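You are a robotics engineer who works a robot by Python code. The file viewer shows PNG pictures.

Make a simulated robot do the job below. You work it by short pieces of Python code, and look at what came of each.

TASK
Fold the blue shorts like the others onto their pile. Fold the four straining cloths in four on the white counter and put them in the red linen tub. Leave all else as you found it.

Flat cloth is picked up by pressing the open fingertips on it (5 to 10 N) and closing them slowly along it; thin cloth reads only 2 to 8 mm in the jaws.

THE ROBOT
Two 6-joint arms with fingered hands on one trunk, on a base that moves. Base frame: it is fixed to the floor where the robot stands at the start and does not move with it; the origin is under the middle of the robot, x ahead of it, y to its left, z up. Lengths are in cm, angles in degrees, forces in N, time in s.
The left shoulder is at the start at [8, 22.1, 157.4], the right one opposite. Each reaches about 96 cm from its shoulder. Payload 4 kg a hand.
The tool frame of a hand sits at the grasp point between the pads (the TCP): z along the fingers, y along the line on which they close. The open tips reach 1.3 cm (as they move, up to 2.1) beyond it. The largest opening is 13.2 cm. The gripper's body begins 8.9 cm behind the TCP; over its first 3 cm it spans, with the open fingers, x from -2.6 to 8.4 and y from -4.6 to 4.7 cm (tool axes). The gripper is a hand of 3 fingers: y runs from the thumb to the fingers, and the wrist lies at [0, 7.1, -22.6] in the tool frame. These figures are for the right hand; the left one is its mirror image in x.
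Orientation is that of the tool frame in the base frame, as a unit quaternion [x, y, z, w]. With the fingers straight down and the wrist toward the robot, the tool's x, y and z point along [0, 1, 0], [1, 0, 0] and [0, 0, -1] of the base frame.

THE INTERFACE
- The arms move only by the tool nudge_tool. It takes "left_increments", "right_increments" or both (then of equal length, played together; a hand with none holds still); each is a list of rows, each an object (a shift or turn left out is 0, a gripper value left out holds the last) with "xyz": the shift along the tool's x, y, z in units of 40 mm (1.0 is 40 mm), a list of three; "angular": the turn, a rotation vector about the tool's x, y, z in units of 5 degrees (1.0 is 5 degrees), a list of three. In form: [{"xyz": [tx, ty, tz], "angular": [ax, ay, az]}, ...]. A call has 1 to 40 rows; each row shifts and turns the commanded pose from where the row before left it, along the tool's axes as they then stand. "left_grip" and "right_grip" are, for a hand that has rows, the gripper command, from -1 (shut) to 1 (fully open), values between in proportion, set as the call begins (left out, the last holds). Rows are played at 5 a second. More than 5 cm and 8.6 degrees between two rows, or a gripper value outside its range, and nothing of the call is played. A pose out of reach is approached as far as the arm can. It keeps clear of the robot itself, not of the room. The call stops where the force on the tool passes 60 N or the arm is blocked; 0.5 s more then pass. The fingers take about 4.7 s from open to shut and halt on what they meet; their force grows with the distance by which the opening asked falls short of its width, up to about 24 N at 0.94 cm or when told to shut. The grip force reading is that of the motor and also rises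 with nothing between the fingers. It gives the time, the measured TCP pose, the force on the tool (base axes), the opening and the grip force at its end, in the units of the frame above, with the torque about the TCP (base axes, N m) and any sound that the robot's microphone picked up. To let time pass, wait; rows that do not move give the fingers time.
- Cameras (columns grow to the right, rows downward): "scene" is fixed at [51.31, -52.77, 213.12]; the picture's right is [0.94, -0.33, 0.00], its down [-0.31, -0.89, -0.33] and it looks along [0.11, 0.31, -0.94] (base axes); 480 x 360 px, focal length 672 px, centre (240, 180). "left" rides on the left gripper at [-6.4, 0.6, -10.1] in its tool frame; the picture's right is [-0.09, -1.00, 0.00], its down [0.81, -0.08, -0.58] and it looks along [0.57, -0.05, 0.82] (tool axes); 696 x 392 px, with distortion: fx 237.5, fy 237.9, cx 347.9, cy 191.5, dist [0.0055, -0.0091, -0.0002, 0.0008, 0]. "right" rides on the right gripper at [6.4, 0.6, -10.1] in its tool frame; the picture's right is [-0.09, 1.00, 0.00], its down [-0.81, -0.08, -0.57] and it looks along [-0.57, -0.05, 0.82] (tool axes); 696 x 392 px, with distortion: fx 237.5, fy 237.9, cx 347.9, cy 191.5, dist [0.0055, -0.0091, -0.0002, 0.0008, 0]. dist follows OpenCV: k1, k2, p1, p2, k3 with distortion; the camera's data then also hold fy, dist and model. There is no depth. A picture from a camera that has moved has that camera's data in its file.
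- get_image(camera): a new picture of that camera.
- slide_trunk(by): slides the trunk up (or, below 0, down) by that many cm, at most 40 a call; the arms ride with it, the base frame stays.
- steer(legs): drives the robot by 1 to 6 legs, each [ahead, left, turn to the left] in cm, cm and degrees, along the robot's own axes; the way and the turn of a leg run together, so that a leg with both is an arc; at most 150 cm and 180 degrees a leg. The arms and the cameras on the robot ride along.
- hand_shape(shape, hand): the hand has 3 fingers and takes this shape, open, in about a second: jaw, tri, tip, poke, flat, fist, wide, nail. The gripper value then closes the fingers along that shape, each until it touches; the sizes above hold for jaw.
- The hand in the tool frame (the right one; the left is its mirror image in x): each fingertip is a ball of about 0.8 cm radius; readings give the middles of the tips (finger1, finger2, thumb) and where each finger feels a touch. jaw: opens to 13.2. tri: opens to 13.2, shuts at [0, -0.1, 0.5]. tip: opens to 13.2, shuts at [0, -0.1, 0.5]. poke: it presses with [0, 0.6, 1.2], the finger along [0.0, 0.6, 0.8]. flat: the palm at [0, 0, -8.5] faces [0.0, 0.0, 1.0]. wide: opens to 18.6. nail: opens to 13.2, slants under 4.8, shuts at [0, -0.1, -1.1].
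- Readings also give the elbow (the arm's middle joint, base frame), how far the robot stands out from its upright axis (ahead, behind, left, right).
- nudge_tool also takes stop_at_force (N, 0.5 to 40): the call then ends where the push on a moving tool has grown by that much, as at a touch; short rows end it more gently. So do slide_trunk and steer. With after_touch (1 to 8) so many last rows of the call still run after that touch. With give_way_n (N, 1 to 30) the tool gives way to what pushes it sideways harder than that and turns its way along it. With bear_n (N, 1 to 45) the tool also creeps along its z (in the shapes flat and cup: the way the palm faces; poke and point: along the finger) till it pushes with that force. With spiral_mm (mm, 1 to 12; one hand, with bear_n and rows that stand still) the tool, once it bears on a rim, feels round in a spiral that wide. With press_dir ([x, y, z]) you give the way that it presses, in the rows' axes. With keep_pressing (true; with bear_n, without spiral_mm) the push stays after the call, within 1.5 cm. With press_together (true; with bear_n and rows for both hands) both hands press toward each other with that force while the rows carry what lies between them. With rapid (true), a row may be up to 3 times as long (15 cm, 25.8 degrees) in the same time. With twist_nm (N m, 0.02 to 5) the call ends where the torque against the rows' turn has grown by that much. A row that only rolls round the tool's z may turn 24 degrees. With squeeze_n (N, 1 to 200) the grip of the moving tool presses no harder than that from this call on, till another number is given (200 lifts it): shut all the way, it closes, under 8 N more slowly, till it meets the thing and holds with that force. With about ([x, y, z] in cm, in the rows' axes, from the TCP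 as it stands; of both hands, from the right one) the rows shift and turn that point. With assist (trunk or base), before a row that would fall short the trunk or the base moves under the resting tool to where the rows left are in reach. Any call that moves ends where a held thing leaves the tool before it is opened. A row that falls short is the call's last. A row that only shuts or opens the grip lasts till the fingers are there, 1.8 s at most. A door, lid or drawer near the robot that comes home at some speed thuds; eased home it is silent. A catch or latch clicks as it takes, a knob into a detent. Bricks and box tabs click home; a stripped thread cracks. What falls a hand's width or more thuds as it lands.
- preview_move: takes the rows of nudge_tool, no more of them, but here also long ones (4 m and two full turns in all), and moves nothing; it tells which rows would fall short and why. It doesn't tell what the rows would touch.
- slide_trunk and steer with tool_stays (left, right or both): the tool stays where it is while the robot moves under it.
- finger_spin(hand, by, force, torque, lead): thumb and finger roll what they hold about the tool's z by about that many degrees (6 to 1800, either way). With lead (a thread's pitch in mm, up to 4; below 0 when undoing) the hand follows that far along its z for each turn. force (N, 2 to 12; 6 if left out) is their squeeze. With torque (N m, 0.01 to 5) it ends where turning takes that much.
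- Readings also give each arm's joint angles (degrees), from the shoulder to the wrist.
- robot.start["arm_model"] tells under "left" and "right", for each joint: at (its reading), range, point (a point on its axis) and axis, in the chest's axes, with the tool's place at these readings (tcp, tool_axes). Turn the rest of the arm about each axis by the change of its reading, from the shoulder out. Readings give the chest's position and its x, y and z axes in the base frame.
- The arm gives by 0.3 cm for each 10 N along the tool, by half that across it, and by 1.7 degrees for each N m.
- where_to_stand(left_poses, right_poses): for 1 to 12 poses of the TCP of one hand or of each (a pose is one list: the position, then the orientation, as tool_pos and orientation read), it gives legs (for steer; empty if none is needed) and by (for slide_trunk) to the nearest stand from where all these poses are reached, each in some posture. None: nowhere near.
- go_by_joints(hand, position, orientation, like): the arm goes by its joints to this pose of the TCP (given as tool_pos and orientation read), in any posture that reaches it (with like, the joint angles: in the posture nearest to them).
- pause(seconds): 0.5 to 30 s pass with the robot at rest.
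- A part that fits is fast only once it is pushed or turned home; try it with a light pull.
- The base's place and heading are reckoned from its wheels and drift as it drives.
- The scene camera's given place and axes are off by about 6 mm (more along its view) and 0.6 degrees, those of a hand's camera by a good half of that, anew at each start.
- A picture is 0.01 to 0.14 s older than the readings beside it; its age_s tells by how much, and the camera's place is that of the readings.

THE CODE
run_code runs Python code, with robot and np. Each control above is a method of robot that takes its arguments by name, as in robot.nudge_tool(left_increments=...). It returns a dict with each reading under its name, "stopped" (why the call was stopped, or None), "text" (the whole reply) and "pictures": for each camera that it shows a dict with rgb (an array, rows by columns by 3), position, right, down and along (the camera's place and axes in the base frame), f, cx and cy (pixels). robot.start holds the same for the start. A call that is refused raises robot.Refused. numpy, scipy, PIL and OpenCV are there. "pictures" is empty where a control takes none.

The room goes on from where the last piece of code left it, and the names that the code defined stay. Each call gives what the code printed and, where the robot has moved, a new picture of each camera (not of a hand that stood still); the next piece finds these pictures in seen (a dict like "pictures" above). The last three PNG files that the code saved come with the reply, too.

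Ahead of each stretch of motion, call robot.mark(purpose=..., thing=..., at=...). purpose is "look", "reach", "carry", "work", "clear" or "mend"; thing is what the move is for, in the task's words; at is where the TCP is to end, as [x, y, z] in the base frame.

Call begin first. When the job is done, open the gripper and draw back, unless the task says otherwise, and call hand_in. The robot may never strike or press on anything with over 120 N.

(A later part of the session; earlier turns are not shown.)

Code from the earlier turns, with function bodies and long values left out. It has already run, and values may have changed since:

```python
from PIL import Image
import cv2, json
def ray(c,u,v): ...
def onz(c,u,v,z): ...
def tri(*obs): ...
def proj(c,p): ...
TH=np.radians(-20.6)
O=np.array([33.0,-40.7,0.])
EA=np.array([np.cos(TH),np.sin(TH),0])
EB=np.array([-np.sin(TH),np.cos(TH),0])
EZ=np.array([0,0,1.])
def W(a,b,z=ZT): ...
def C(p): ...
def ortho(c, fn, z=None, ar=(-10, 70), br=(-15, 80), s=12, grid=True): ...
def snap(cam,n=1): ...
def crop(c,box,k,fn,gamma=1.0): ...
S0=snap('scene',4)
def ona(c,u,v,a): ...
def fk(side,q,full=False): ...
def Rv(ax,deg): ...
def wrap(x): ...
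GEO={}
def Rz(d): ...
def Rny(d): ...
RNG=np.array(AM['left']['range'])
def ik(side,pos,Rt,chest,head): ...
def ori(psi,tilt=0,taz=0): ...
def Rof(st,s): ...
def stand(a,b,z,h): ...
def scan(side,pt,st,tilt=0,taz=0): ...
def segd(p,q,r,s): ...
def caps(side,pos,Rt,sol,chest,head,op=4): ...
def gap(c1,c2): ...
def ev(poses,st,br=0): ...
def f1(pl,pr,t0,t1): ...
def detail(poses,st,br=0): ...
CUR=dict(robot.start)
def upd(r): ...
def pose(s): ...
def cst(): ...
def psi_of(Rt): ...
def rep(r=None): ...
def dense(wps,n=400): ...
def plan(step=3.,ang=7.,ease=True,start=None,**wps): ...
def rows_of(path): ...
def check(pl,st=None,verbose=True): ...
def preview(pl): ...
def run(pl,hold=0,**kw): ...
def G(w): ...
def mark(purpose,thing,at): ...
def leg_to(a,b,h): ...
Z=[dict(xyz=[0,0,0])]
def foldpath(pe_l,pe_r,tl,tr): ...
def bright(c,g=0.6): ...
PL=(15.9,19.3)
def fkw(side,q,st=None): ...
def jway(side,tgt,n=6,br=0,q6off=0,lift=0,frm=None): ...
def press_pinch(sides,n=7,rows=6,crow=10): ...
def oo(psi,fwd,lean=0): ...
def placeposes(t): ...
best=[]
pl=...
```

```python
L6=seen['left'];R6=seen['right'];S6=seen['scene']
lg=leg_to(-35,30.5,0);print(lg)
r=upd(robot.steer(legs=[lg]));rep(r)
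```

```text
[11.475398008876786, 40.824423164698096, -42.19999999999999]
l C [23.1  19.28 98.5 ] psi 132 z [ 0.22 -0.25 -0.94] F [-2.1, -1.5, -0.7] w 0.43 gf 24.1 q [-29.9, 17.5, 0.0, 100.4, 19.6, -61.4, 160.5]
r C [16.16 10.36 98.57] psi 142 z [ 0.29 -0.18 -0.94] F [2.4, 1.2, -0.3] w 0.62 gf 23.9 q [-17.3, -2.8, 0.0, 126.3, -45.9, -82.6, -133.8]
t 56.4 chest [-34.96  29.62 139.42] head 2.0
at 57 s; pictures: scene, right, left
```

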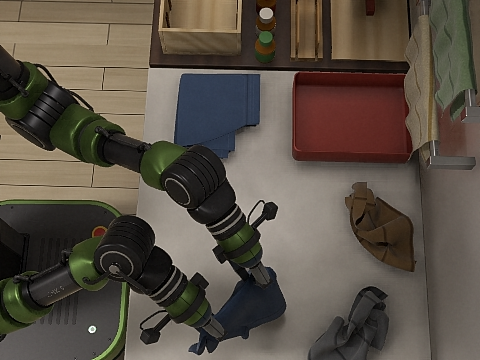

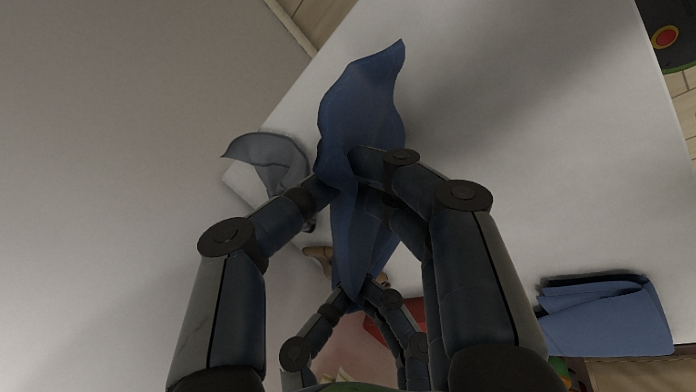

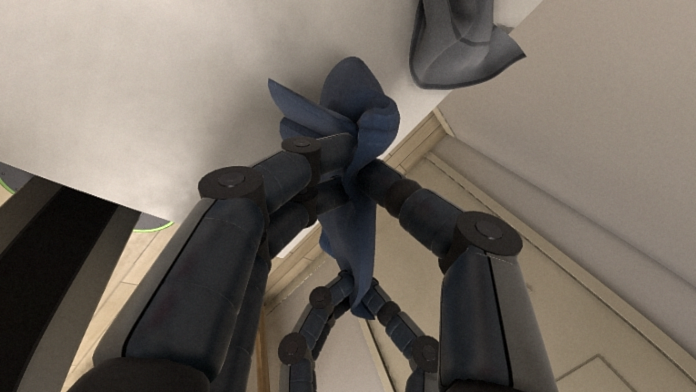

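```python
L7=seen['left'];R7=seen['right'];S7=seen['scene']
a=ortho(bright(R7),None,z=78.2,ar=(-8,62),br=(-8,72),s=9);b=ortho(bright(R6),None,z=78.2,ar=(-8,62),br=(-8,72),s=9)
Image.fromarray(np.hstack([a,b])).save('r.png')
a=ortho(bright(L7),None,z=78.2,ar=(-8,62),br=(-8,72),s=9);b=ortho(bright(L6),None,z=78.2,ar=(-8,62),br=(-8,72),s=9)
Image.fromarray(np.hstack([a,b])).save('l.png')
def overlay(c,pts,box,k,fn,g=.6):
    im=bright(c,g)['rgb'][box[1]:box[3],box[0]:box[2]];im=cv2.resize(im,None,fx=k,fy=k,interpolation=cv2.INTER_CUBIC)
    for u,v in proj(c,pts): cv2.circle(im,(int((u-box[0]+.5)*k),int((v-box[1]+.5)*k)),4,(255,0,0),-1)
    Image.fromarray(im).save(fn)
def handpts(s):
    p,Rt=pose(s);sx=1 if s=='right' else -1
    return [p+Rt@np.array(t) for t in CUR[s+'_fingertips']]+[p+Rt@np.array([6.4*sx,.6,-10.1]),p+Rt@GEO[s]['w']]
overlay(S7,handpts('left')+handpts('right'),(90,140,310,360),4,'s.png')
```

```text
at 57 s; pictures: r.png, l.png, s.png
```

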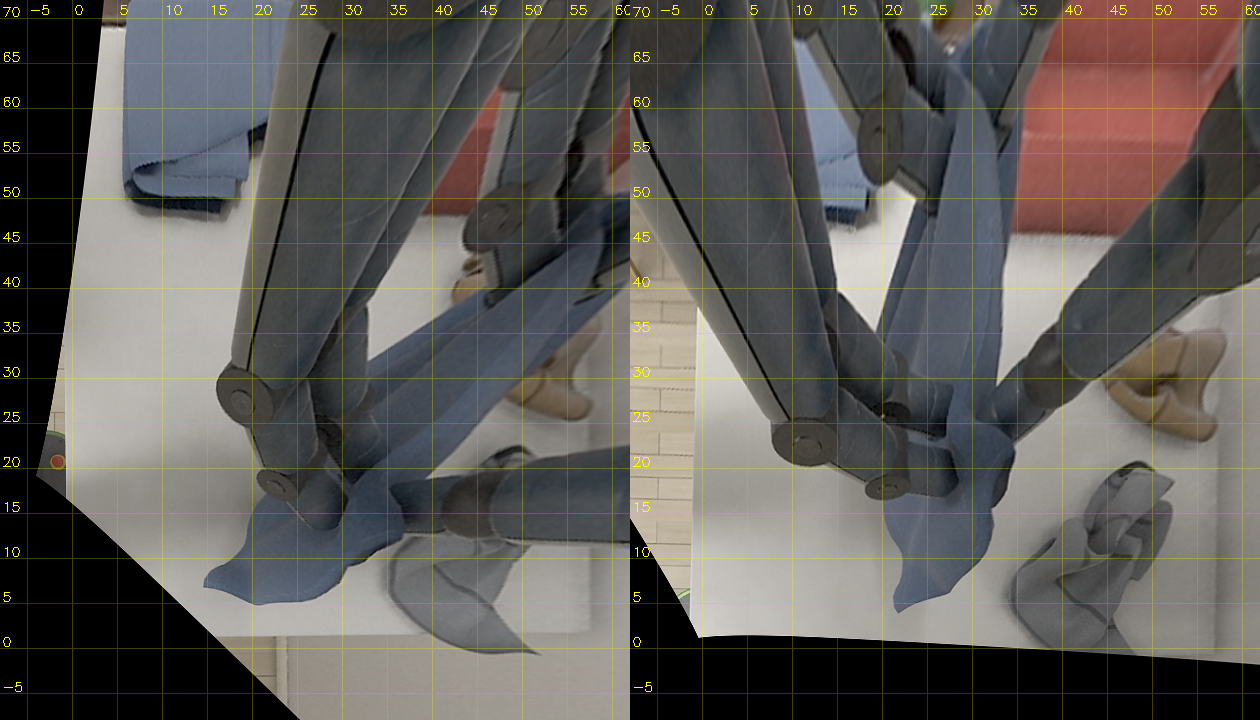

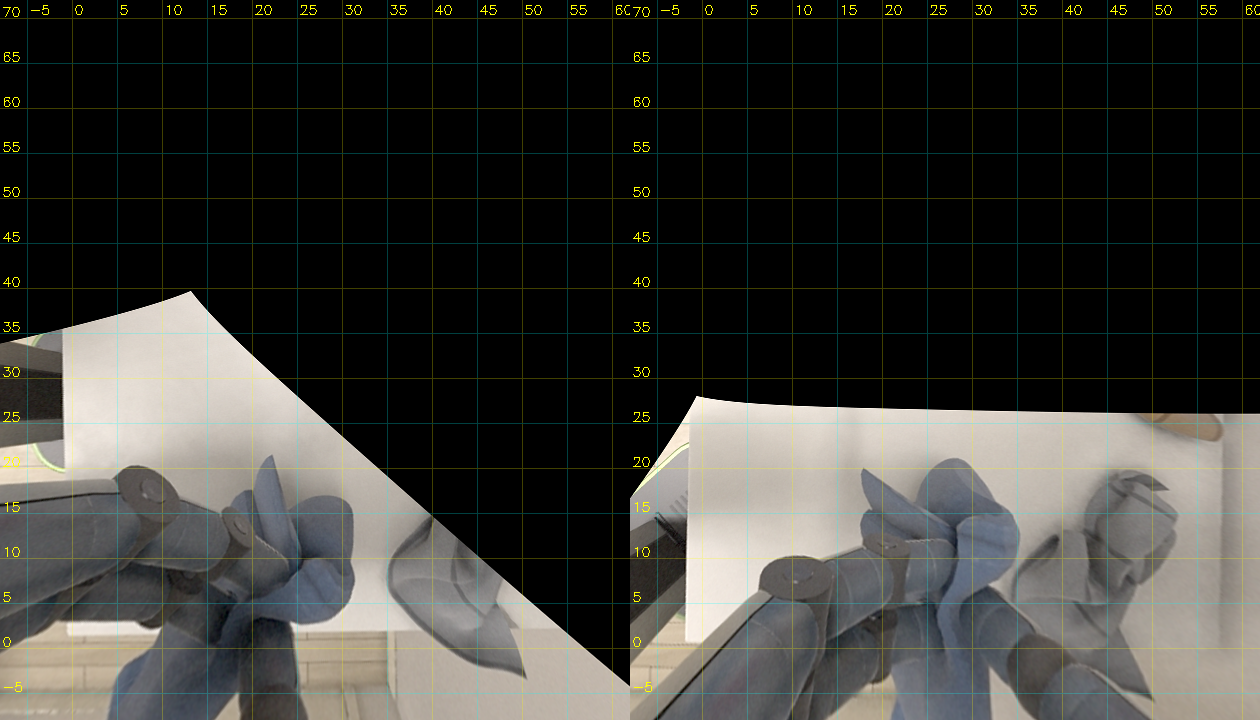

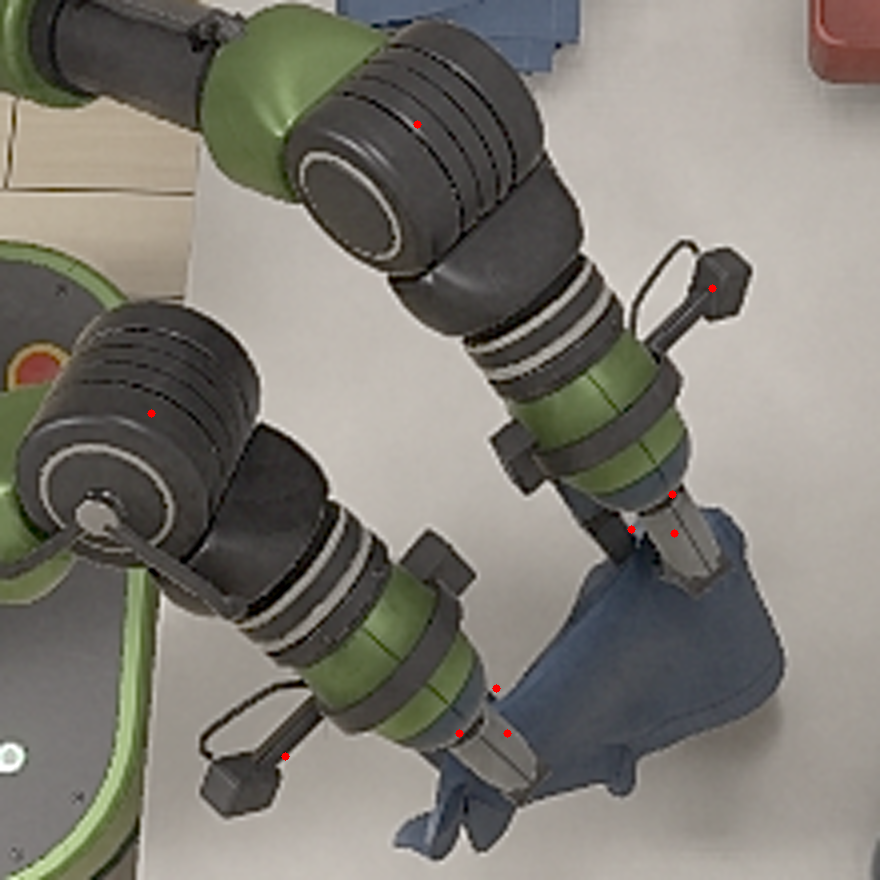

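```python
O0,EA0,EB0=O.copy(),EA.copy(),EB.copy()
def SC(c):
    """scene camera expressed in the present (drifted) told frame"""
    M=np.c_[EA,EB,EZ]@np.c_[EA0,EB0,EZ].T;c=dict(c)
    c['position']=O+M@(np.array(c['position'])-O0)
    for k in('right','down','along'): c[k]=M@np.array(c[k])
    return c
def shift_frame(da,db,dth=0,about=(25,25)):
    """things that belong at counter coords x are seen at x+(da,db), turned by dth"""
    global O,EA,EB,TH
    c=W(about[0]+da,about[1]+db,0);TH=TH+np.radians(dth)
    EA=np.array([np.cos(TH),np.sin(TH),0]);EB=np.array([-np.sin(TH),np.cos(TH),0]);O=c-about[0]*EA-about[1]*EB
shift_frame(0.3,1.1,0.3)
def pair(a,b,z,yaw,fwd,d=11.2,pl_=173,pr_=182,lean=3):
    c=W(a,b,z);M=Rz(yaw)
    return (c+M@(EB*d/2-0.2*EA),M@oo(pl_,fwd,-lean)),(c-M@(EB*d/2-0.2*EA),M@oo(pr_,fwd,lean))
def pairs(lst,**k):
    x=[pair(*w,**k) for w in lst];return dict(left=[p[0] for p in x],right=[p[1] for p in x])
rep()
pl=plan(step=3,ang=5,**pairs([(21,24,99.3,-33,20),(23.5,35,100,-22,20),(25.5,46,100,-10,20),(27,56.7,99.8,0,20)]))
check(pl)
print([round(float(np.linalg.norm(a[0]-b[0])),2) for a,b in zip(pl['left'],pl['right'])])
r=run(pl)
```

```text
l C [22.77 18.19 98.5 ] psi 132 z [ 0.22 -0.25 -0.94] F [-2.1, -1.5, -0.7] w 0.43 gf 24.1 q [-29.9, 17.5, 0.0, 100.4, 19.6, -61.4, 160.5]
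r C [15.78  9.31 98.57] psi 141 z [ 0.29 -0.18 -0.94] F [2.4, 1.2, -0.3] w 0.62 gf 23.9 q [-17.3, -2.8, 0.0, 126.3, -45.9, -82.6, -133.8]
t 56.4 chest [-35.24  28.84 139.42] head 1.7
rows 17 margin {'left': (12.2, 1), 'right': (22.0, 1)} jump {'left': 3, 'right': 5} gap (2.5, 17) unreach [] qend {'left': [16, 12, 0, 109, 24, -66, 157], 'right': [-45, 35, 0, 74, -41, -64, -132]}
[11.31, 11.3, 11.27, 11.24, 11.22, 11.2, 11.2, 11.2, 11.21, 11.2, 11.2, 11.2, 11.2, 11.21, 11.22, 11.22, 11.21, 11.21]
l C [26.77 62.41 99.75] psi 173 z [ 0.34 -0.05 -0.94] F [-1.0, -0.4, -0.8] w 0.43 gf 24.0 q [16.2, 11.6, 0.0, 110.8, 24.0, -66.4, 156.9]
r C [27.24 51.26 99.76] psi -178 z [ 0.34  0.05 -0.94] F [0.4, 1.3, -0.9] w 0.59 gf 23.6 q [-45.5, 35.0, 0.0, 74.6, -40.8, -64.7, -132.2]
t 62.9 chest [-35.12  29.31 139.42] head 1.7
at 63 s; pictures: scene, right, left
```

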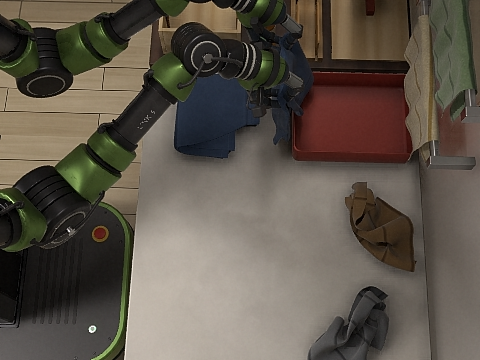

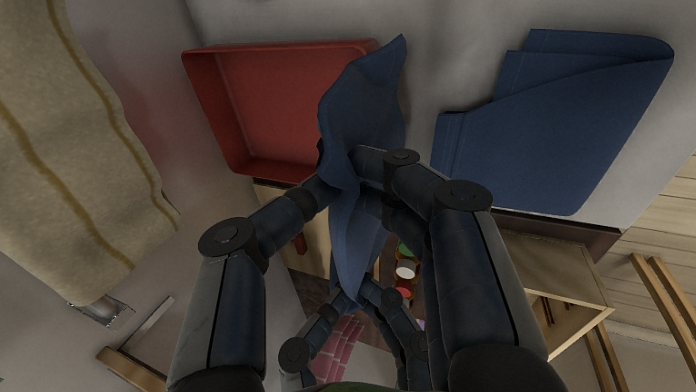

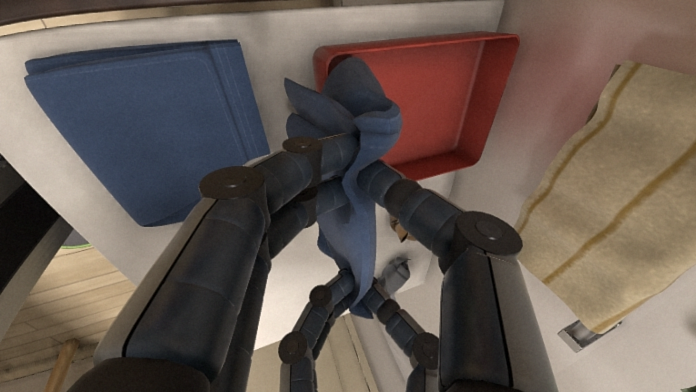

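```python
L8=seen['left'];R8=seen['right'];S8=seen['scene']
for n,a,b in[('near-left',(26,78),(571,215)),('near-right',(142,225),(675,57))]:
    p,e=tri((L8,*a),(R8,*b));print(n,C(p),e)
a=ortho(bright(L8),None,z=81.4,ar=(0,35),br=(40,72),s=18);b=ortho(bright(R8),None,z=81.4,ar=(0,35),br=(40,72),s=18)
Image.fromarray(np.hstack([a,b])).save('a.png')
crop(SC(S8),(230,0,330,160),6,'b.png',.6)
```

```text
near-left [ 6.15 65.95 80.53] [0.2, 0.2]
near-right [ 6.25 48.74 80.41] [0.06, 0.06]
at 63 s; pictures: a.png, b.png
```

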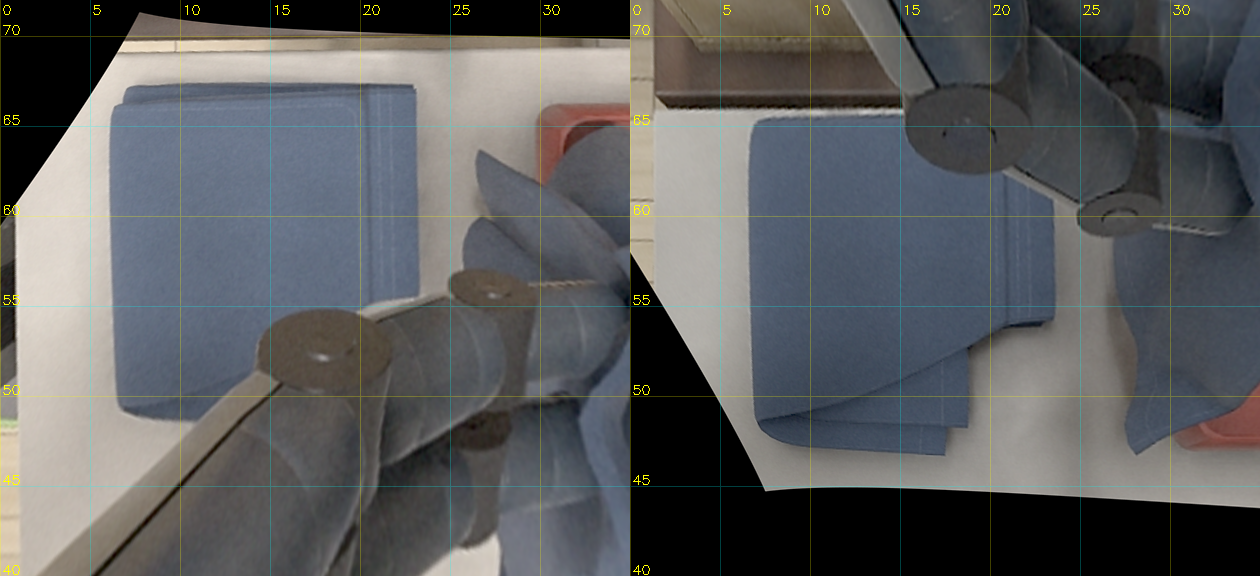

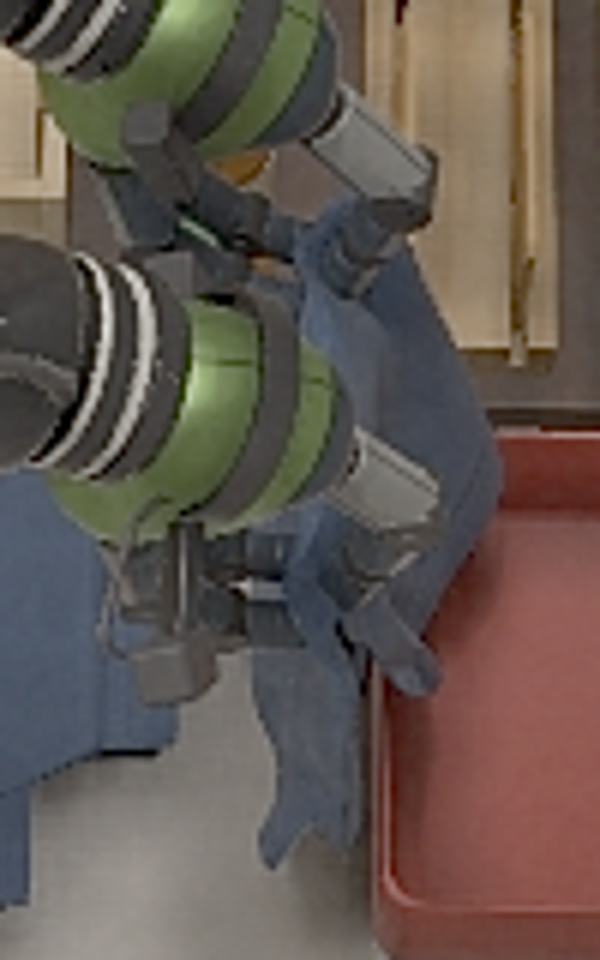

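```python
def onb(c,u,v,b):
    o,d=ray(c,u,v); t=(b-C(o)[1])/(d@EB); return o+d*t
s7=SC(S7)
b0=C(onz(s7,163,53,78));print(b0,C(onz(s7,240,55,78)),C(onb(s7,161,28,b0[1])),C(onb(s7,241,32,b0[1])))
print(C(onz(R8,588,243,78)),C(onb(R8,614,307,C(onz(R8,588,243,78))[1])))
print('cap',C(tri((s7,265.5,38),(R8,405,249))[0]),C(tri((s7,266,14),(R8,405,268))[0]))
pl=plan(step=1.8,ang=4,**pairs([(26,57.1,96.8,0,20),(19.8,57.1,90.7,0,23),(13.3,57.1,85.3,0,25),(8.4,57.1,82.7,0,25)]))
check(pl)
p,Rt=pl['left'][-1];print('cam',C(p+Rt@np.array([-8.4,.6,-10.1])))
```

```text
[ 2.29 72.65 78.  ] [19.86 72.48 78.  ] [ 3.01 72.65 88.52] [20.08 72.65 87.48]
[ 1.03 72.14 78.  ] [ 1.7  72.14 87.63]
cap [25.09 72.   86.29] [25.   79.32 84.27]
rows 16 margin {'left': (15.6, 1), 'right': (40.8, 1)} jump {'left': 4, 'right': 2} gap (2.4, 1) unreach [] qend {'left': [30, -21, 0, 112, 53, -46, 118], 'right': [-63, 13, 0, 76, -62, -64, -101]}
cam [ 4.51 71.63 91.62]
at 63 s; pictures: none, as the robot has not moved
```

```python
mark('carry','blue shorts',W(8.4,62.7,82.7))
r=run(pl)
```

```text
l C [ 8.21 62.57 82.84] psi 172 z [ 0.42 -0.05 -0.9 ] F [-0.2, -0.8, 0.7] w 0.43 gf 23.7 q [31.4, -21.4, 0.0, 113.0, 53.3, -47.1, 117.8]
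r C [ 8.69 51.44 82.7 ] psi -178 z [ 0.43  0.06 -0.9 ] F [3.3, 0.5, 2.8] w 0.59 gf 24.5 q [-64.0, 13.8, 0.0, 76.1, -62.7, -64.0, -100.4]
t 66.6 chest [-35.33  29.23 139.43] head 1.7
at 67 s; pictures: scene, right, left
```

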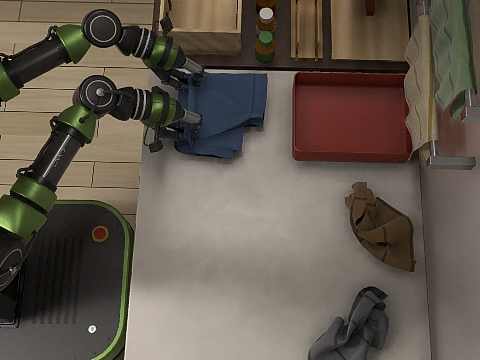

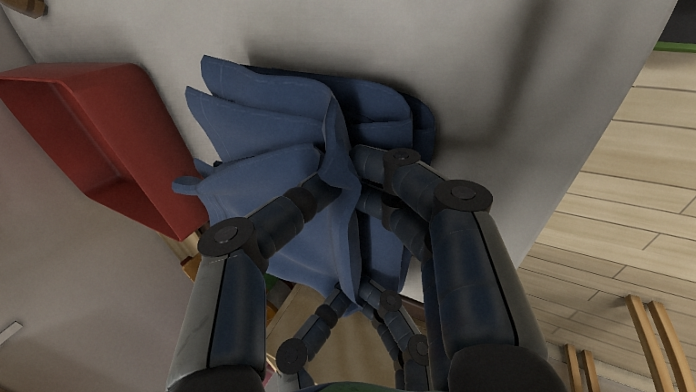

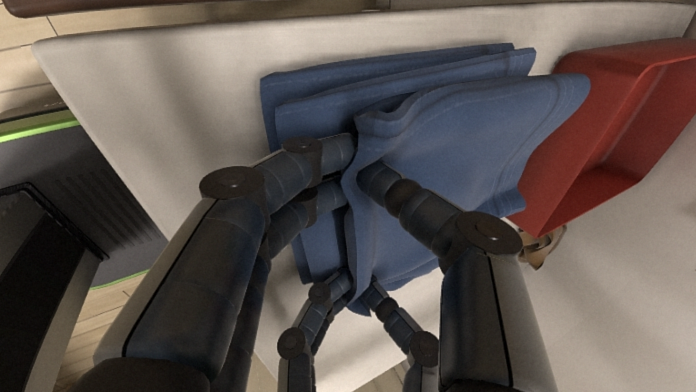

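```python
L9=seen['left'];R9=seen['right'];S9=seen['scene']
a=ortho(bright(SC(S9)),None,z=81.5,ar=(0,35),br=(40,72),s=18);b=ortho(bright(SC(S7)),None,z=80.6,ar=(0,35),br=(40,72),s=18)
Image.fromarray(np.hstack([a,b])).save('a.png')
crop(R9,(160,30,460,330),4,'b.png',.6);crop(L9,(240,20,600,320),3,'c.png',.7)
```

```text
at 67 s; pictures: a.png, b.png, c.png
```

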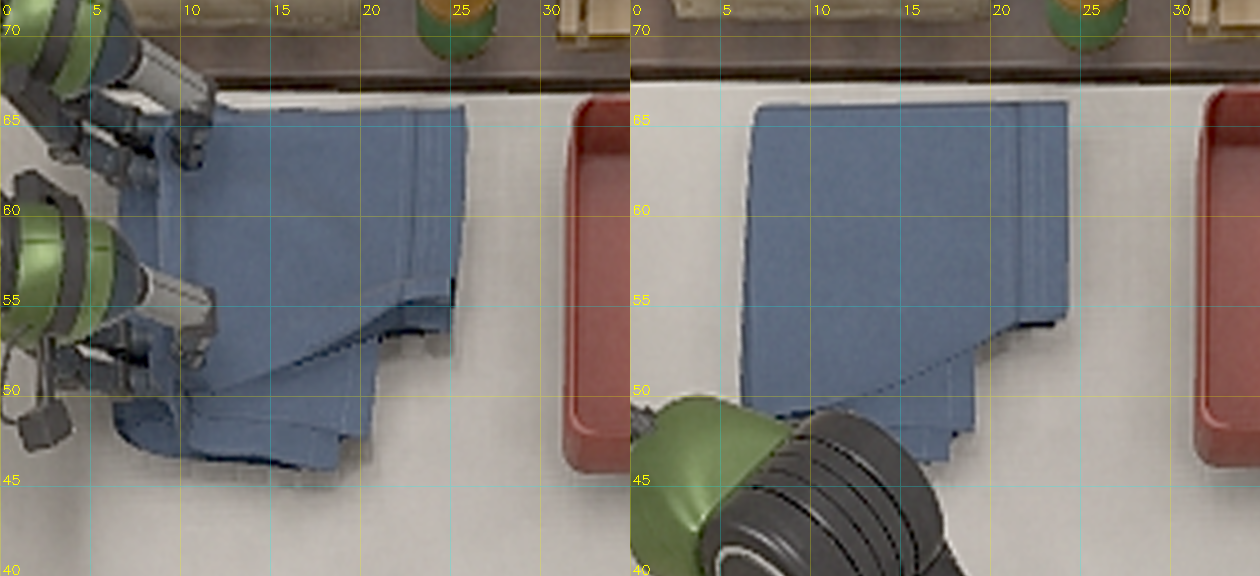

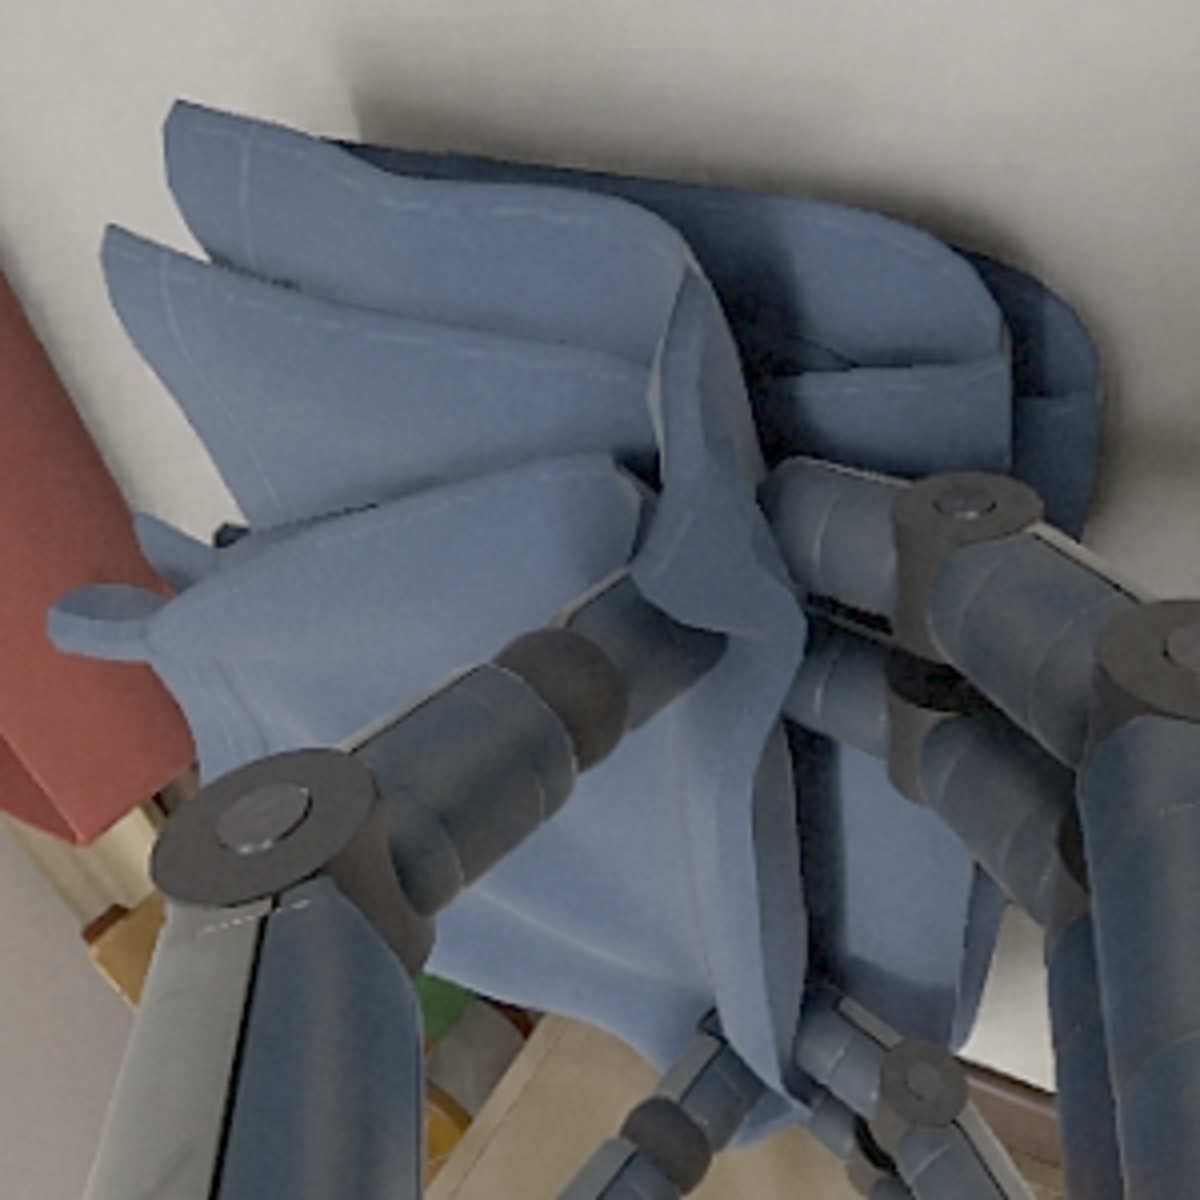

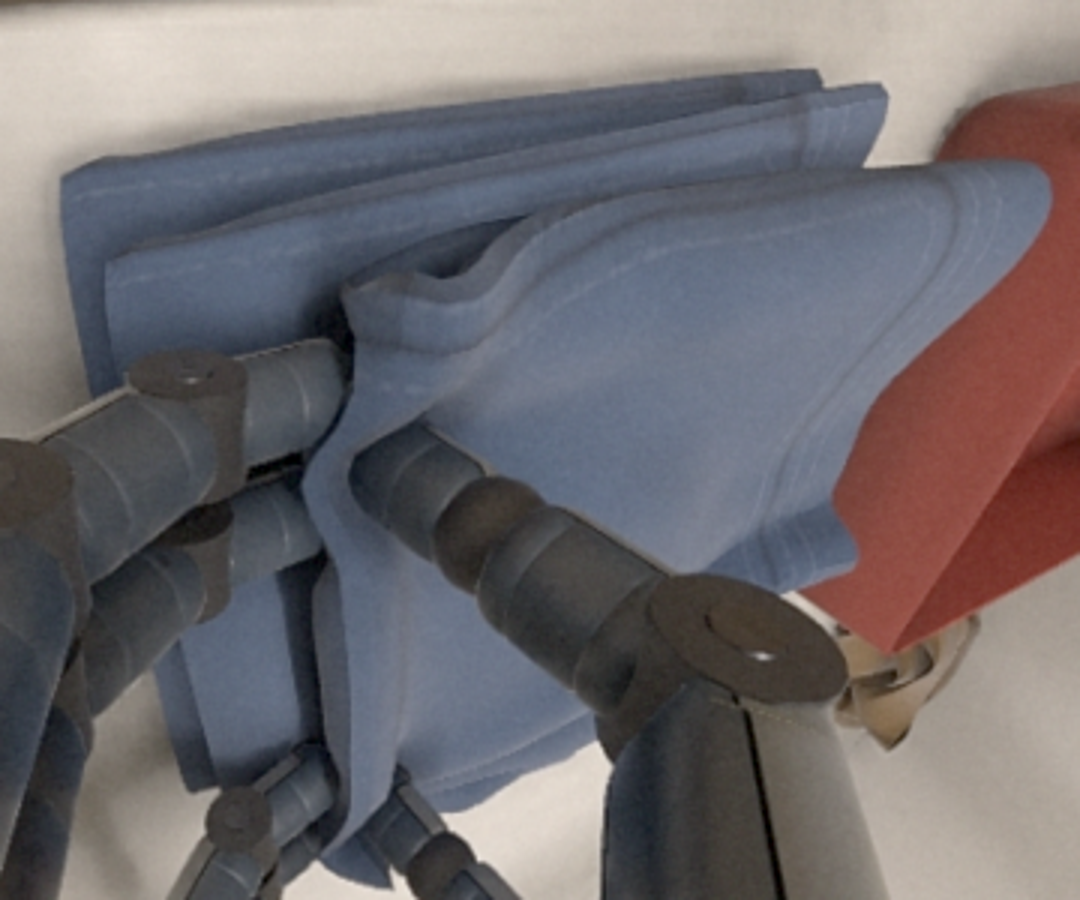

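```python
pl=plan(step=.7,**pairs([(7.1,57.3,83.1,0,27)]));r=run(pl)
mark('clear','blue shorts',W(2,60,92))
pl=plan(step=1.1,ang=3,**pairs([(6.9,57.3,83.3,0,25),(5,57.3,83.8,0,22),(3,57,86,0,20),(3,55,91,0,20)]));check(pl)
rr={s:rows_of(p) for s,p in pl.items()}
r=upd(robot.nudge_tool(left_increments=Z*3+rr['left'],right_increments=Z*3+rr['right'],left_grip=G(2.6),right_grip=G(2.6)));rep(r)
```

```text
l C [ 6.83 62.87 83.07] psi 172 z [ 0.45 -0.06 -0.89] F [-0.8, -2.0, -0.3] w 0.43 gf 24.0 q [34.8, -23.5, 0.0, 113.9, 58.2, -48.6, 112.2]
r C [ 7.29 51.7  83.04] psi -178 z [ 0.45  0.05 -0.89] F [1.4, 1.9, 0.5] w 0.59 gf 23.8 q [-66.1, 13.1, 0.0, 77.0, -64.5, -65.9, -99.2]
t 68.0 chest [-35.33  29.24 139.42] head 1.7
rows 12 margin {'left': (14.5, 12), 'right': (37.3, 12)} jump {'left': 3, 'right': 2} gap (1.9, 6) unreach [] qend {'left': [31, -27, 0, 133, 41, -59, 134], 'right': [-67, 9, 0, 98, -53, -78, -116]}
l C [ 5.28 63.   83.65] psi 172 z [ 0.39 -0.05 -0.92] F [-0.4, 0.6, 0.1] w 2.54 gf 0.1 q [35.3, -24.0, 0.0, 117.2, 51.8, -52.5, 118.2]
r C [ 4.48 51.61 84.19] psi -178 z [ 0.36  0.05 -0.93] F [0.2, 0.2, -0.5] w 2.54 gf 0.1 q [-67.4, 11.9, 0.0, 82.9, -57.5, -70.5, -104.7]
t 70.8 chest [-35.34  29.27 139.42] head 1.7
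at 71 s; pictures: scene, right, left
```

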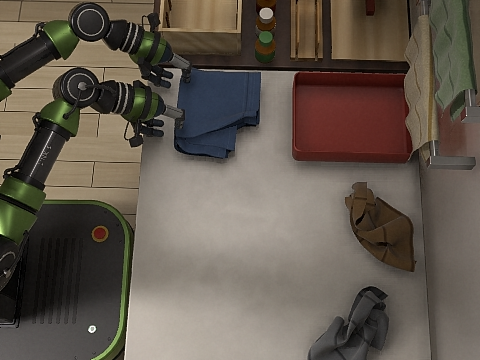

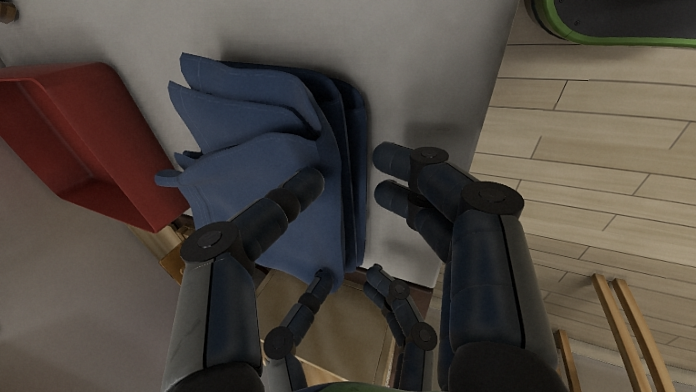

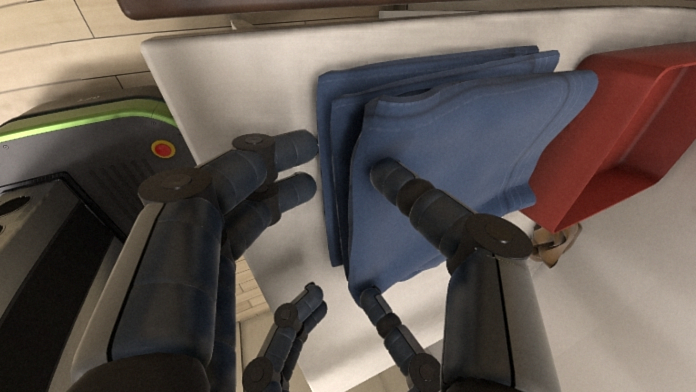

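```python
print(r['text'])
```

```text
t: 70.8
left_tool_pos: [60.55, 17.31, 83.65]
left_orientation: [-0.505, 0.84, -0.171, 0.102]
left_ft_force: [-0.4, 0.6, 0.1]
left_moment: [-0.14, -0.08, 0.0]
left_grip_width: 2.54
left_gripper_force: 0.1
left_shape: jaw
left_fingertips: [[-1.17, 2.17, 0.55], [1.25, 2.19, 0.46], [0.05, -2.24, 0.44]]
left_joint angles: [35.3, -24.0, 0.0, 117.2, 51.8, -52.5, 118.2]
left_elbow: [14.0, 14.7, 103.6]
left hand out of reach, approached as far as the arm can: row 7 (row 7: the arm would meet the robot's body; short by 1.0 cm and 1.0 degrees)
right_tool_pos: [55.85, 6.91, 84.19]
right_orientation: [-0.58, 0.793, -0.14, 0.125]
right_ft_force: [0.2, 0.2, -0.5]
right_moment: [-0.03, -0.01, -0.02]
right_grip_width: 2.54
right_gripper_force: 0.1
right_shape: jaw
right_fingertips: [[1.26, 2.17, 0.5], [-1.13, 2.1, 0.45], [0.01, -2.22, 0.39]]
right_joint angles: [-67.4, 11.9, 0.0, 82.9, -57.5, -70.5, -104.7]
right_elbow: [18.6, -15.2, 103.5]
left joints allow a turn about the tool's z of: [90.0, 0.0]
right joints allow a turn about the tool's z of: [80.0, -50.0]
trunk travel left (down, up): [-64.7, 19.3]
robot x, y, heading: [10.85, -0.15, -18.6]
stands out: [46.0, 29.0, 43.0, 31.0]
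chest position: [10.76, -0.23, 139.42]
chest axes: [[0.9467, -0.322, -0.001], [0.322, 0.9467, -0.0011], [0.0013, 0.0007, 1.0]]
at 71 s; pictures: none, as the robot has not moved
```

```python
def rep(r=None):
    if r is not None:
        if r.get('stopped'): print('STOPPED:',r['stopped'])
        for ln in r['text'].split('\n'):
            if any(k in ln for k in('out of reach','short','sound','heard','touch','bump','left the','slip')): print('!!',ln)
    for s in('left','right'):
        p,Rt=pose(s);F=np.array(CUR[s+'_ft_force'])
        print(s[0],'C',C(p),'psi %.0f'%psi_of(Rt),'z',np.array([Rt[:,2]@EA,Rt[:,2]@EB,Rt[2,2]]),'F',np.array([F@EA,F@EB,F[2]]).round(1),'w',CUR[s+'_grip_width'],'gf',CUR[s+'_gripper_force'],'q',CUR[s+'_joint angles'])
    print('t',CUR['t'],'chest',C(CUR['chest position']),'head %.1f'%(CUR['robot x, y, heading'][2]-np.degrees(TH)))
RNG[1,0]=-22
crop(L8,(480,30,696,370),3,'a.png',.8);crop(R8,(0,0,220,350),3,'b.png',.7);crop(S0,(390,0,480,180),6,'c.png',.6)
```

```text
at 71 s; pictures: a.png, b.png, c.png
```

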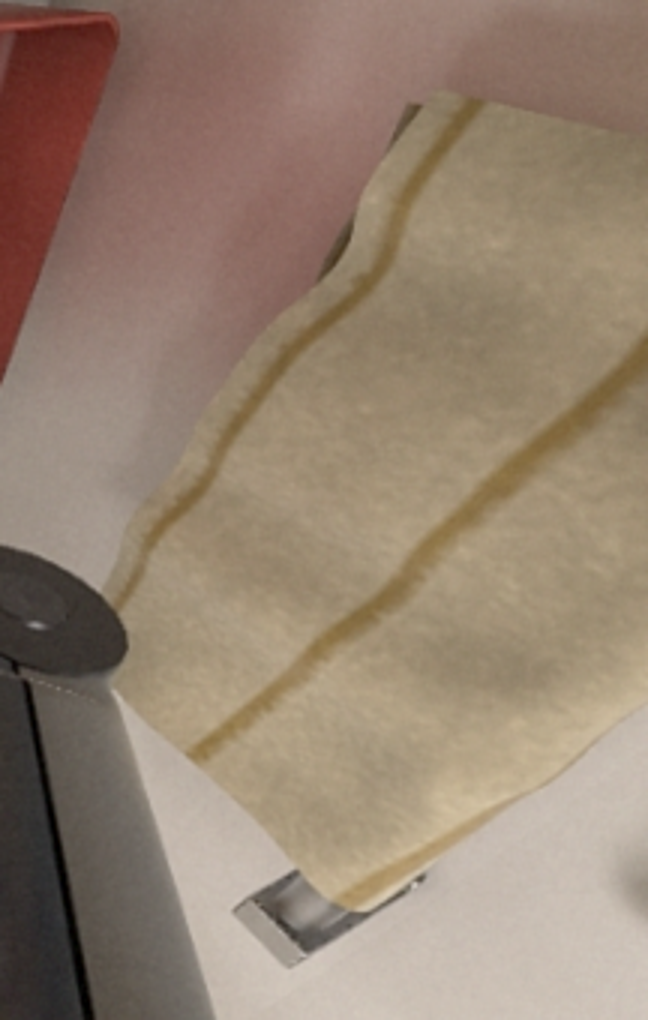

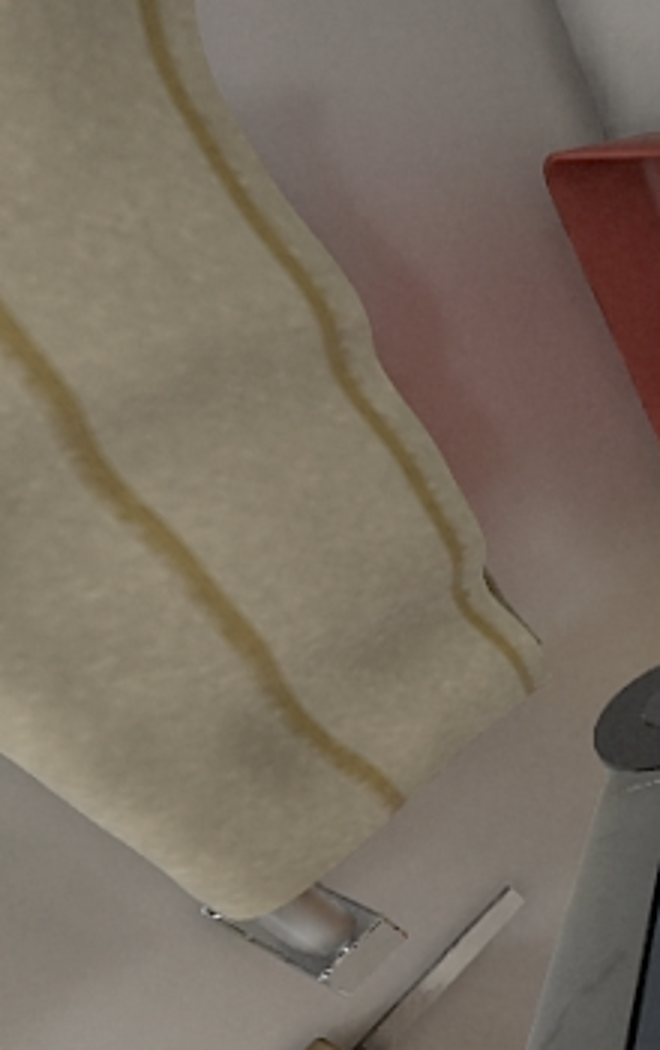

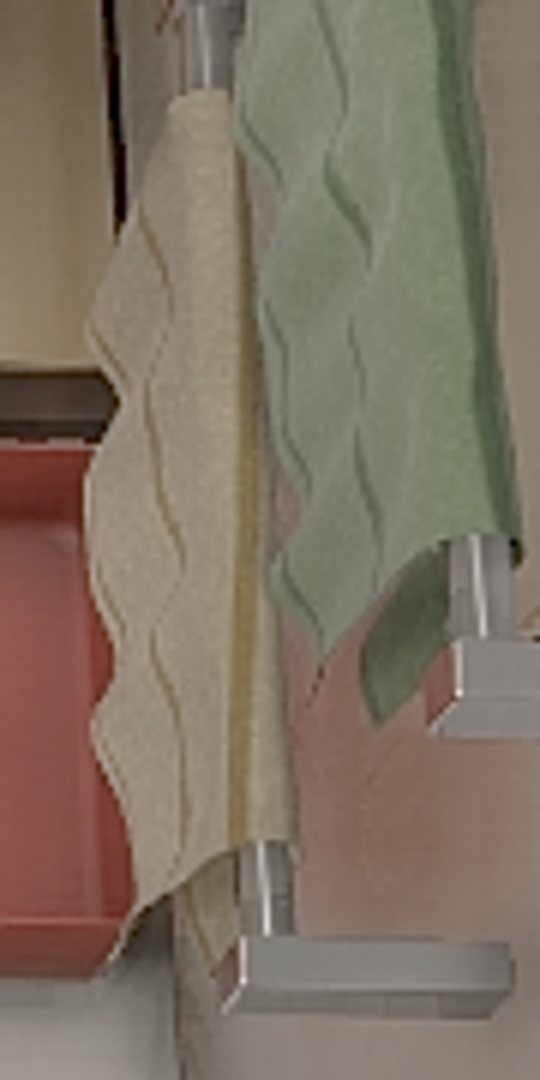

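```python
s0=SC(S0)
def T(n,*o):
    p,e=tri(*o);print(n,C(p),e);return p
T('bottom stripe left',(L8,480+478/3,30+100/3),(R8,531/3,690/3))
T('bottom left corner',(L8,480+438/3,30+92/3),(R8,545/3,665/3))
T('2nd stripe left',(R8,398/3,805/3),(s0,390+140/6,205/6))
T('2nd stripe right',(L8,480+193/3,30+757/3),(s0,390+178/6,878/6))
T('mid stripe right',(L8,480+340/3,30+900/3),(s0,390+238/6,843/6))
T('bottom right',(L8,480+100/3,30+660/3),(s0,390+108/6,965/6))
T('rail left',(R8,265/3,912/3),(s0,390+200/6,92/6))
T('bracket front top',(L8,480+292/3,30+967/3),(s0,390+240/6,938/6))
T('tub far right rim',(R8,545/3,160/3),(L8,478,163))
T('tub far left rim',(L8,519,37),(R8,235,170))
T('tub near left rim',(L8,315,50),(s0,885/3,220/3))
a=ortho(bright(s0),None,z=84.5,ar=(25,62),br=(40,72),s=18);b=ortho(bright(R8),None,z=84.5,ar=(25,62),br=(40,72),s=18)
Image.fromarray(np.hstack([a,b])).save('a.png')
for uv in[(186,0),(203,48)]: print(C(onz(R8,*uv,78.2)))
print(C(onz(L8,505,2,78.2)),C(onz(L8,452,195,78.2)))
```

```text
bottom stripe left [52.3  65.34 97.21] [0.26, 0.26]
bottom left corner [52.94 65.27 95.96] [0.29, 0.29]
2nd stripe left [ 52.37  64.48 102.51] [0.93, 0.93]
2nd stripe right [ 52.44  40.88 101.73] [0.2, 0.2]
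mid stripe right [ 52.78  39.77 107.63] [0.08, 0.08]
bottom right [52.25 40.75 96.3 ] [0.59, 0.59]
rail left [ 53.36  65.42 106.86] [0.57, 0.57]
bracket front top [ 52.13  36.31 108.54] [0.21, 0.21]
tub far right rim [55.53 47.79 83.66] [0.3, 0.3]
tub far left rim [55.46 65.73 83.12] [0.39, 0.39]
tub near left rim [31.18 66.07 81.06] [0.96, 0.96]
[57.07 42.36 78.2 ]
[57.17 47.88 78.2 ]
[57.48 69.24 78.2 ] [58.55 35.76 78.2 ]
at 71 s; pictures: a.png
```

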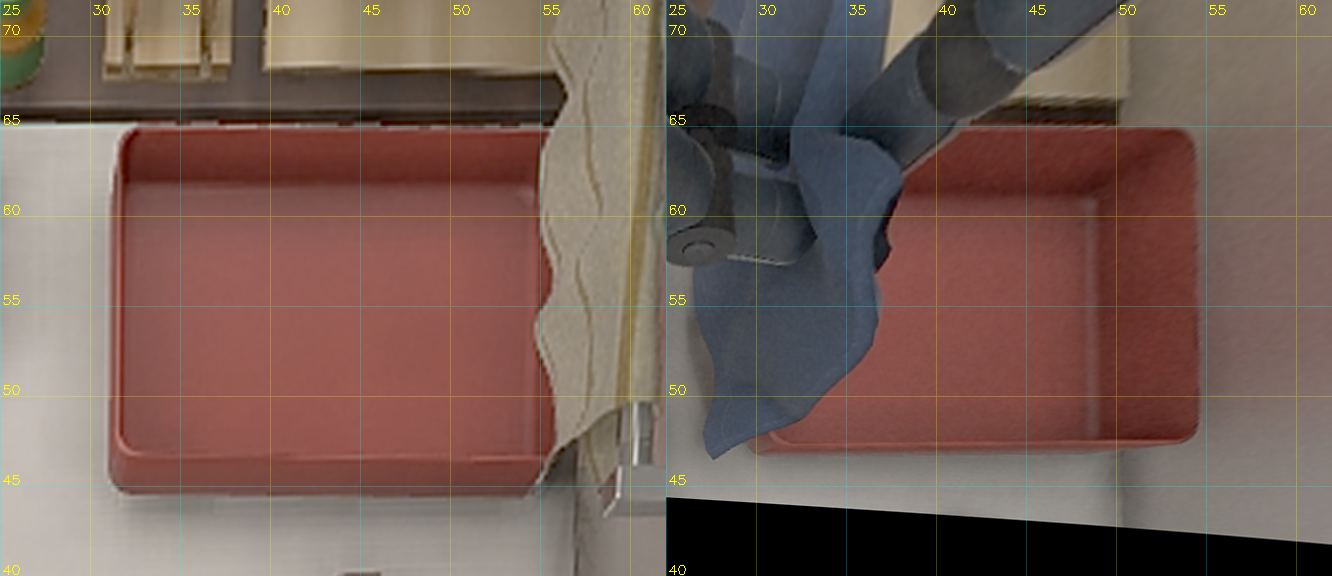

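```python
def up(pitch,yaw=0,roll=0):
    """fingers toward the wall, thumb below; pitch up from level; yaw toward +b; roll about the fingers"""
    return Rz(yaw)@oo(0,90+pitch)@Rz(roll)
def evb(poses,st):
    m=99;g=99
    for ps in poses:
        cc=[]
        for s,(p,Rt) in ps.items():
            so=ik(s,p,Rt,*st)
            if not so: return -99,-99
            x=max(so,key=lambda x:x[1]-0.001*abs(x[0][4]));m=min(m,x[1]);cc.append(caps(s,p,Rt,x,*st))
        if len(cc)==2:g=min(g,gap(*cc))
    return round(float(m),1),round(float(g),1)
tasks=dict(
 beige=[dict(left=(W(52.5,63.3,98),up(30,-10)),right=(W(52.5,42.3,98),up(30,10)))],
 green=[dict(left=(W(52.5,63.3,117),up(30,-10)),right=(W(52.5,42.3,117),up(30,10)))],
 drape=[dict(left=(W(a,40,z),oo(0,t,-15)),right=(W(a,19,z),oo(0,t,15))) for a,z,t in[(20,104,75),(37,87,55),(20,81,55)]],
 fold2=[dict(right=(W(26,b,z),ori(-100))) for b,z in[(18,79.6),(30,88),(42,80.5)]]+[dict(left=(W(26,31,79.6),ori(100)))],
 tub=[dict(left=(W(41,b,z),ori(100))) for b,z in[(62,94),(52,81)]])
for a in(-22,-26,-30,-35):
  for b in(29,35,41):
    o=''
    for n,ps in tasks.items():
        x=[(evb(ps,stand(a,b,z,0)),z) for z in range(110,160,5)]
        ok=[z for (m,g),z in x if m>5];bm=max(x,key=lambda x:x[0][0])
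        o+=' | %s %s m%.0f g%.0f'%(n,(min(ok),max(ok)) if ok else None,*bm[0])
    print(a,b,o)
```

```text
-22 29  | beige (110, 140) m43 g6 | green (110, 155) m42 g6 | drape None m-6 g9 | fold2 (125, 155) m26 g99 | tub (140, 150) m13 g99
-22 35  | beige (110, 140) m40 g6 | green (110, 155) m40 g6 | drape None m-8 g9 | fold2 (125, 155) m27 g99 | tub (140, 150) m16 g99
-22 41  | beige (110, 145) m38 g6 | green (110, 155) m38 g6 | drape None m-5 g9 | fold2 (130, 155) m24 g99 | tub (135, 150) m19 g99
-26 29  | beige (110, 135) m48 g6 | green (110, 155) m48 g6 | drape None m-1 g9 | fold2 (120, 150) m31 g99 | tub (135, 140) m12 g99
-26 35  | beige (110, 135) m46 g6 | green (110, 155) m45 g6 | drape None m-2 g9 | fold2 (125, 155) m32 g99 | tub (135, 145) m14 g99
-26 41  | beige (110, 140) m44 g6 | green (110, 155) m44 g6 | drape None m-1 g9 | fold2 (130, 150) m29 g99 | tub (130, 145) m16 g99
-30 29  | beige (110, 130) m53 g6 | green (110, 150) m56 g6 | drape None m4 g9 | fold2 (120, 145) m32 g99 | tub (130, 135) m12 g99
-30 35  | beige (110, 135) m51 g6 | green (110, 150) m54 g6 | drape None m4 g9 | fold2 (125, 150) m33 g99 | tub (130, 135) m13 g99
-30 41  | beige (110, 135) m50 g6 | green (110, 155) m52 g6 | drape None m4 g9 | fold2 (130, 150) m29 g99 | tub (125, 135) m16 g99
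-35 29  | beige (110, 120) m38 g6 | green (110, 140) m48 g6 | drape (130, 155) m12 g9 | fold2 (115, 140) m28 g99 | tub (120, 125) m12 g99
-35 35  | beige (110, 125) m49 g6 | green (110, 145) m56 g6 | drape (130, 150) m11 g9 | fold2 (120, 145) m29 g99 | tub (120, 125) m12 g99
-35 41  | beige (110, 130) m56 g6 | green (110, 150) m62 g6 | drape (130, 150) m12 g9 | fold2 (125, 140) m25 g99 | tub (115, 125) m14 g99
at 71 s; pictures: none, as the robot has not moved
```

```python
st=stand(-31,35,131,0)
for n,ps in tasks.items(): print(n);detail(ps,st)
detail([dict(left=(W(a,40,z),oo(0,t,-15)),right=(W(a,19,z),oo(0,t,15))) for a,z,t in[(24,104,90),(37,87,70),(20,81,65),(20,81,55)]],st)
```

```text
beige
 l q=[ 11  27  58  74 -21 -77] m=43 r q=[ -25   39   38 -100  -15  103] m=23 gap 6.4 (np.int64(3), np.int64(3))
green
 l q=[ 11  29  86  32 -41 -29] m=51 r q=[-25  37  74 -27 -34  26] m=59 gap 6.4 (np.int64(3), np.int64(3))
drape
 l q=[ -25   -4  142   -3 -103   10] m=5 r q=[   0   -8  146   12 -104   -7] m=1 gap 8.8 (np.int64(3), np.int64(3))
 l q=[-14  17  94   8 -95   4] m=20 r q=[  0  15  97  12 -98  -8] m=17 gap 8.8 (np.int64(3), np.int64(3))
 l q=[-21  -9 115   6 -89  11] m=13 r q=[  0 -12 118  11 -92  -9] m=10 gap 8.8 (np.int64(3), np.int64(3))
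fold2
 r q=[  2  17  89  40 -97 106] m=18
 r q=[-12  22  97  37 -99 124] m=16
 r q=[-24  24  80  33 -80 126] m=35
 l q=[-22  22  81  34 -81 123] m=34
tub
 l q=[  10   49   60   42 -104  102] m=11
 l q=[  1  45  46  40 -85  97] m=30
 l q=[-24  -8 135  -7 -78   7] m=12 r q=[  0 -12 139  12 -78 -12] m=8 gap 8.8 (np.int64(3), np.int64(3))
 l q=[-15  10  97   4 -76   2] m=32 r q=[  0   7 100  12 -79 -12] m=29 gap 8.8 (np.int64(3), np.int64(3))
 l q=[-23 -14 115   1 -75  11] m=8 r q=[  0 -18 118  12 -77 -12] m=4 gap 8.8 (np.int64(3), np.int64(3))
 l q=[-21  -9 115   6 -89  11] m=13 r q=[  0 -12 118  11 -92  -9] m=10 gap 8.8 (np.int64(3), np.int64(3))
at 71 s; pictures: none, as the robot has not moved
```

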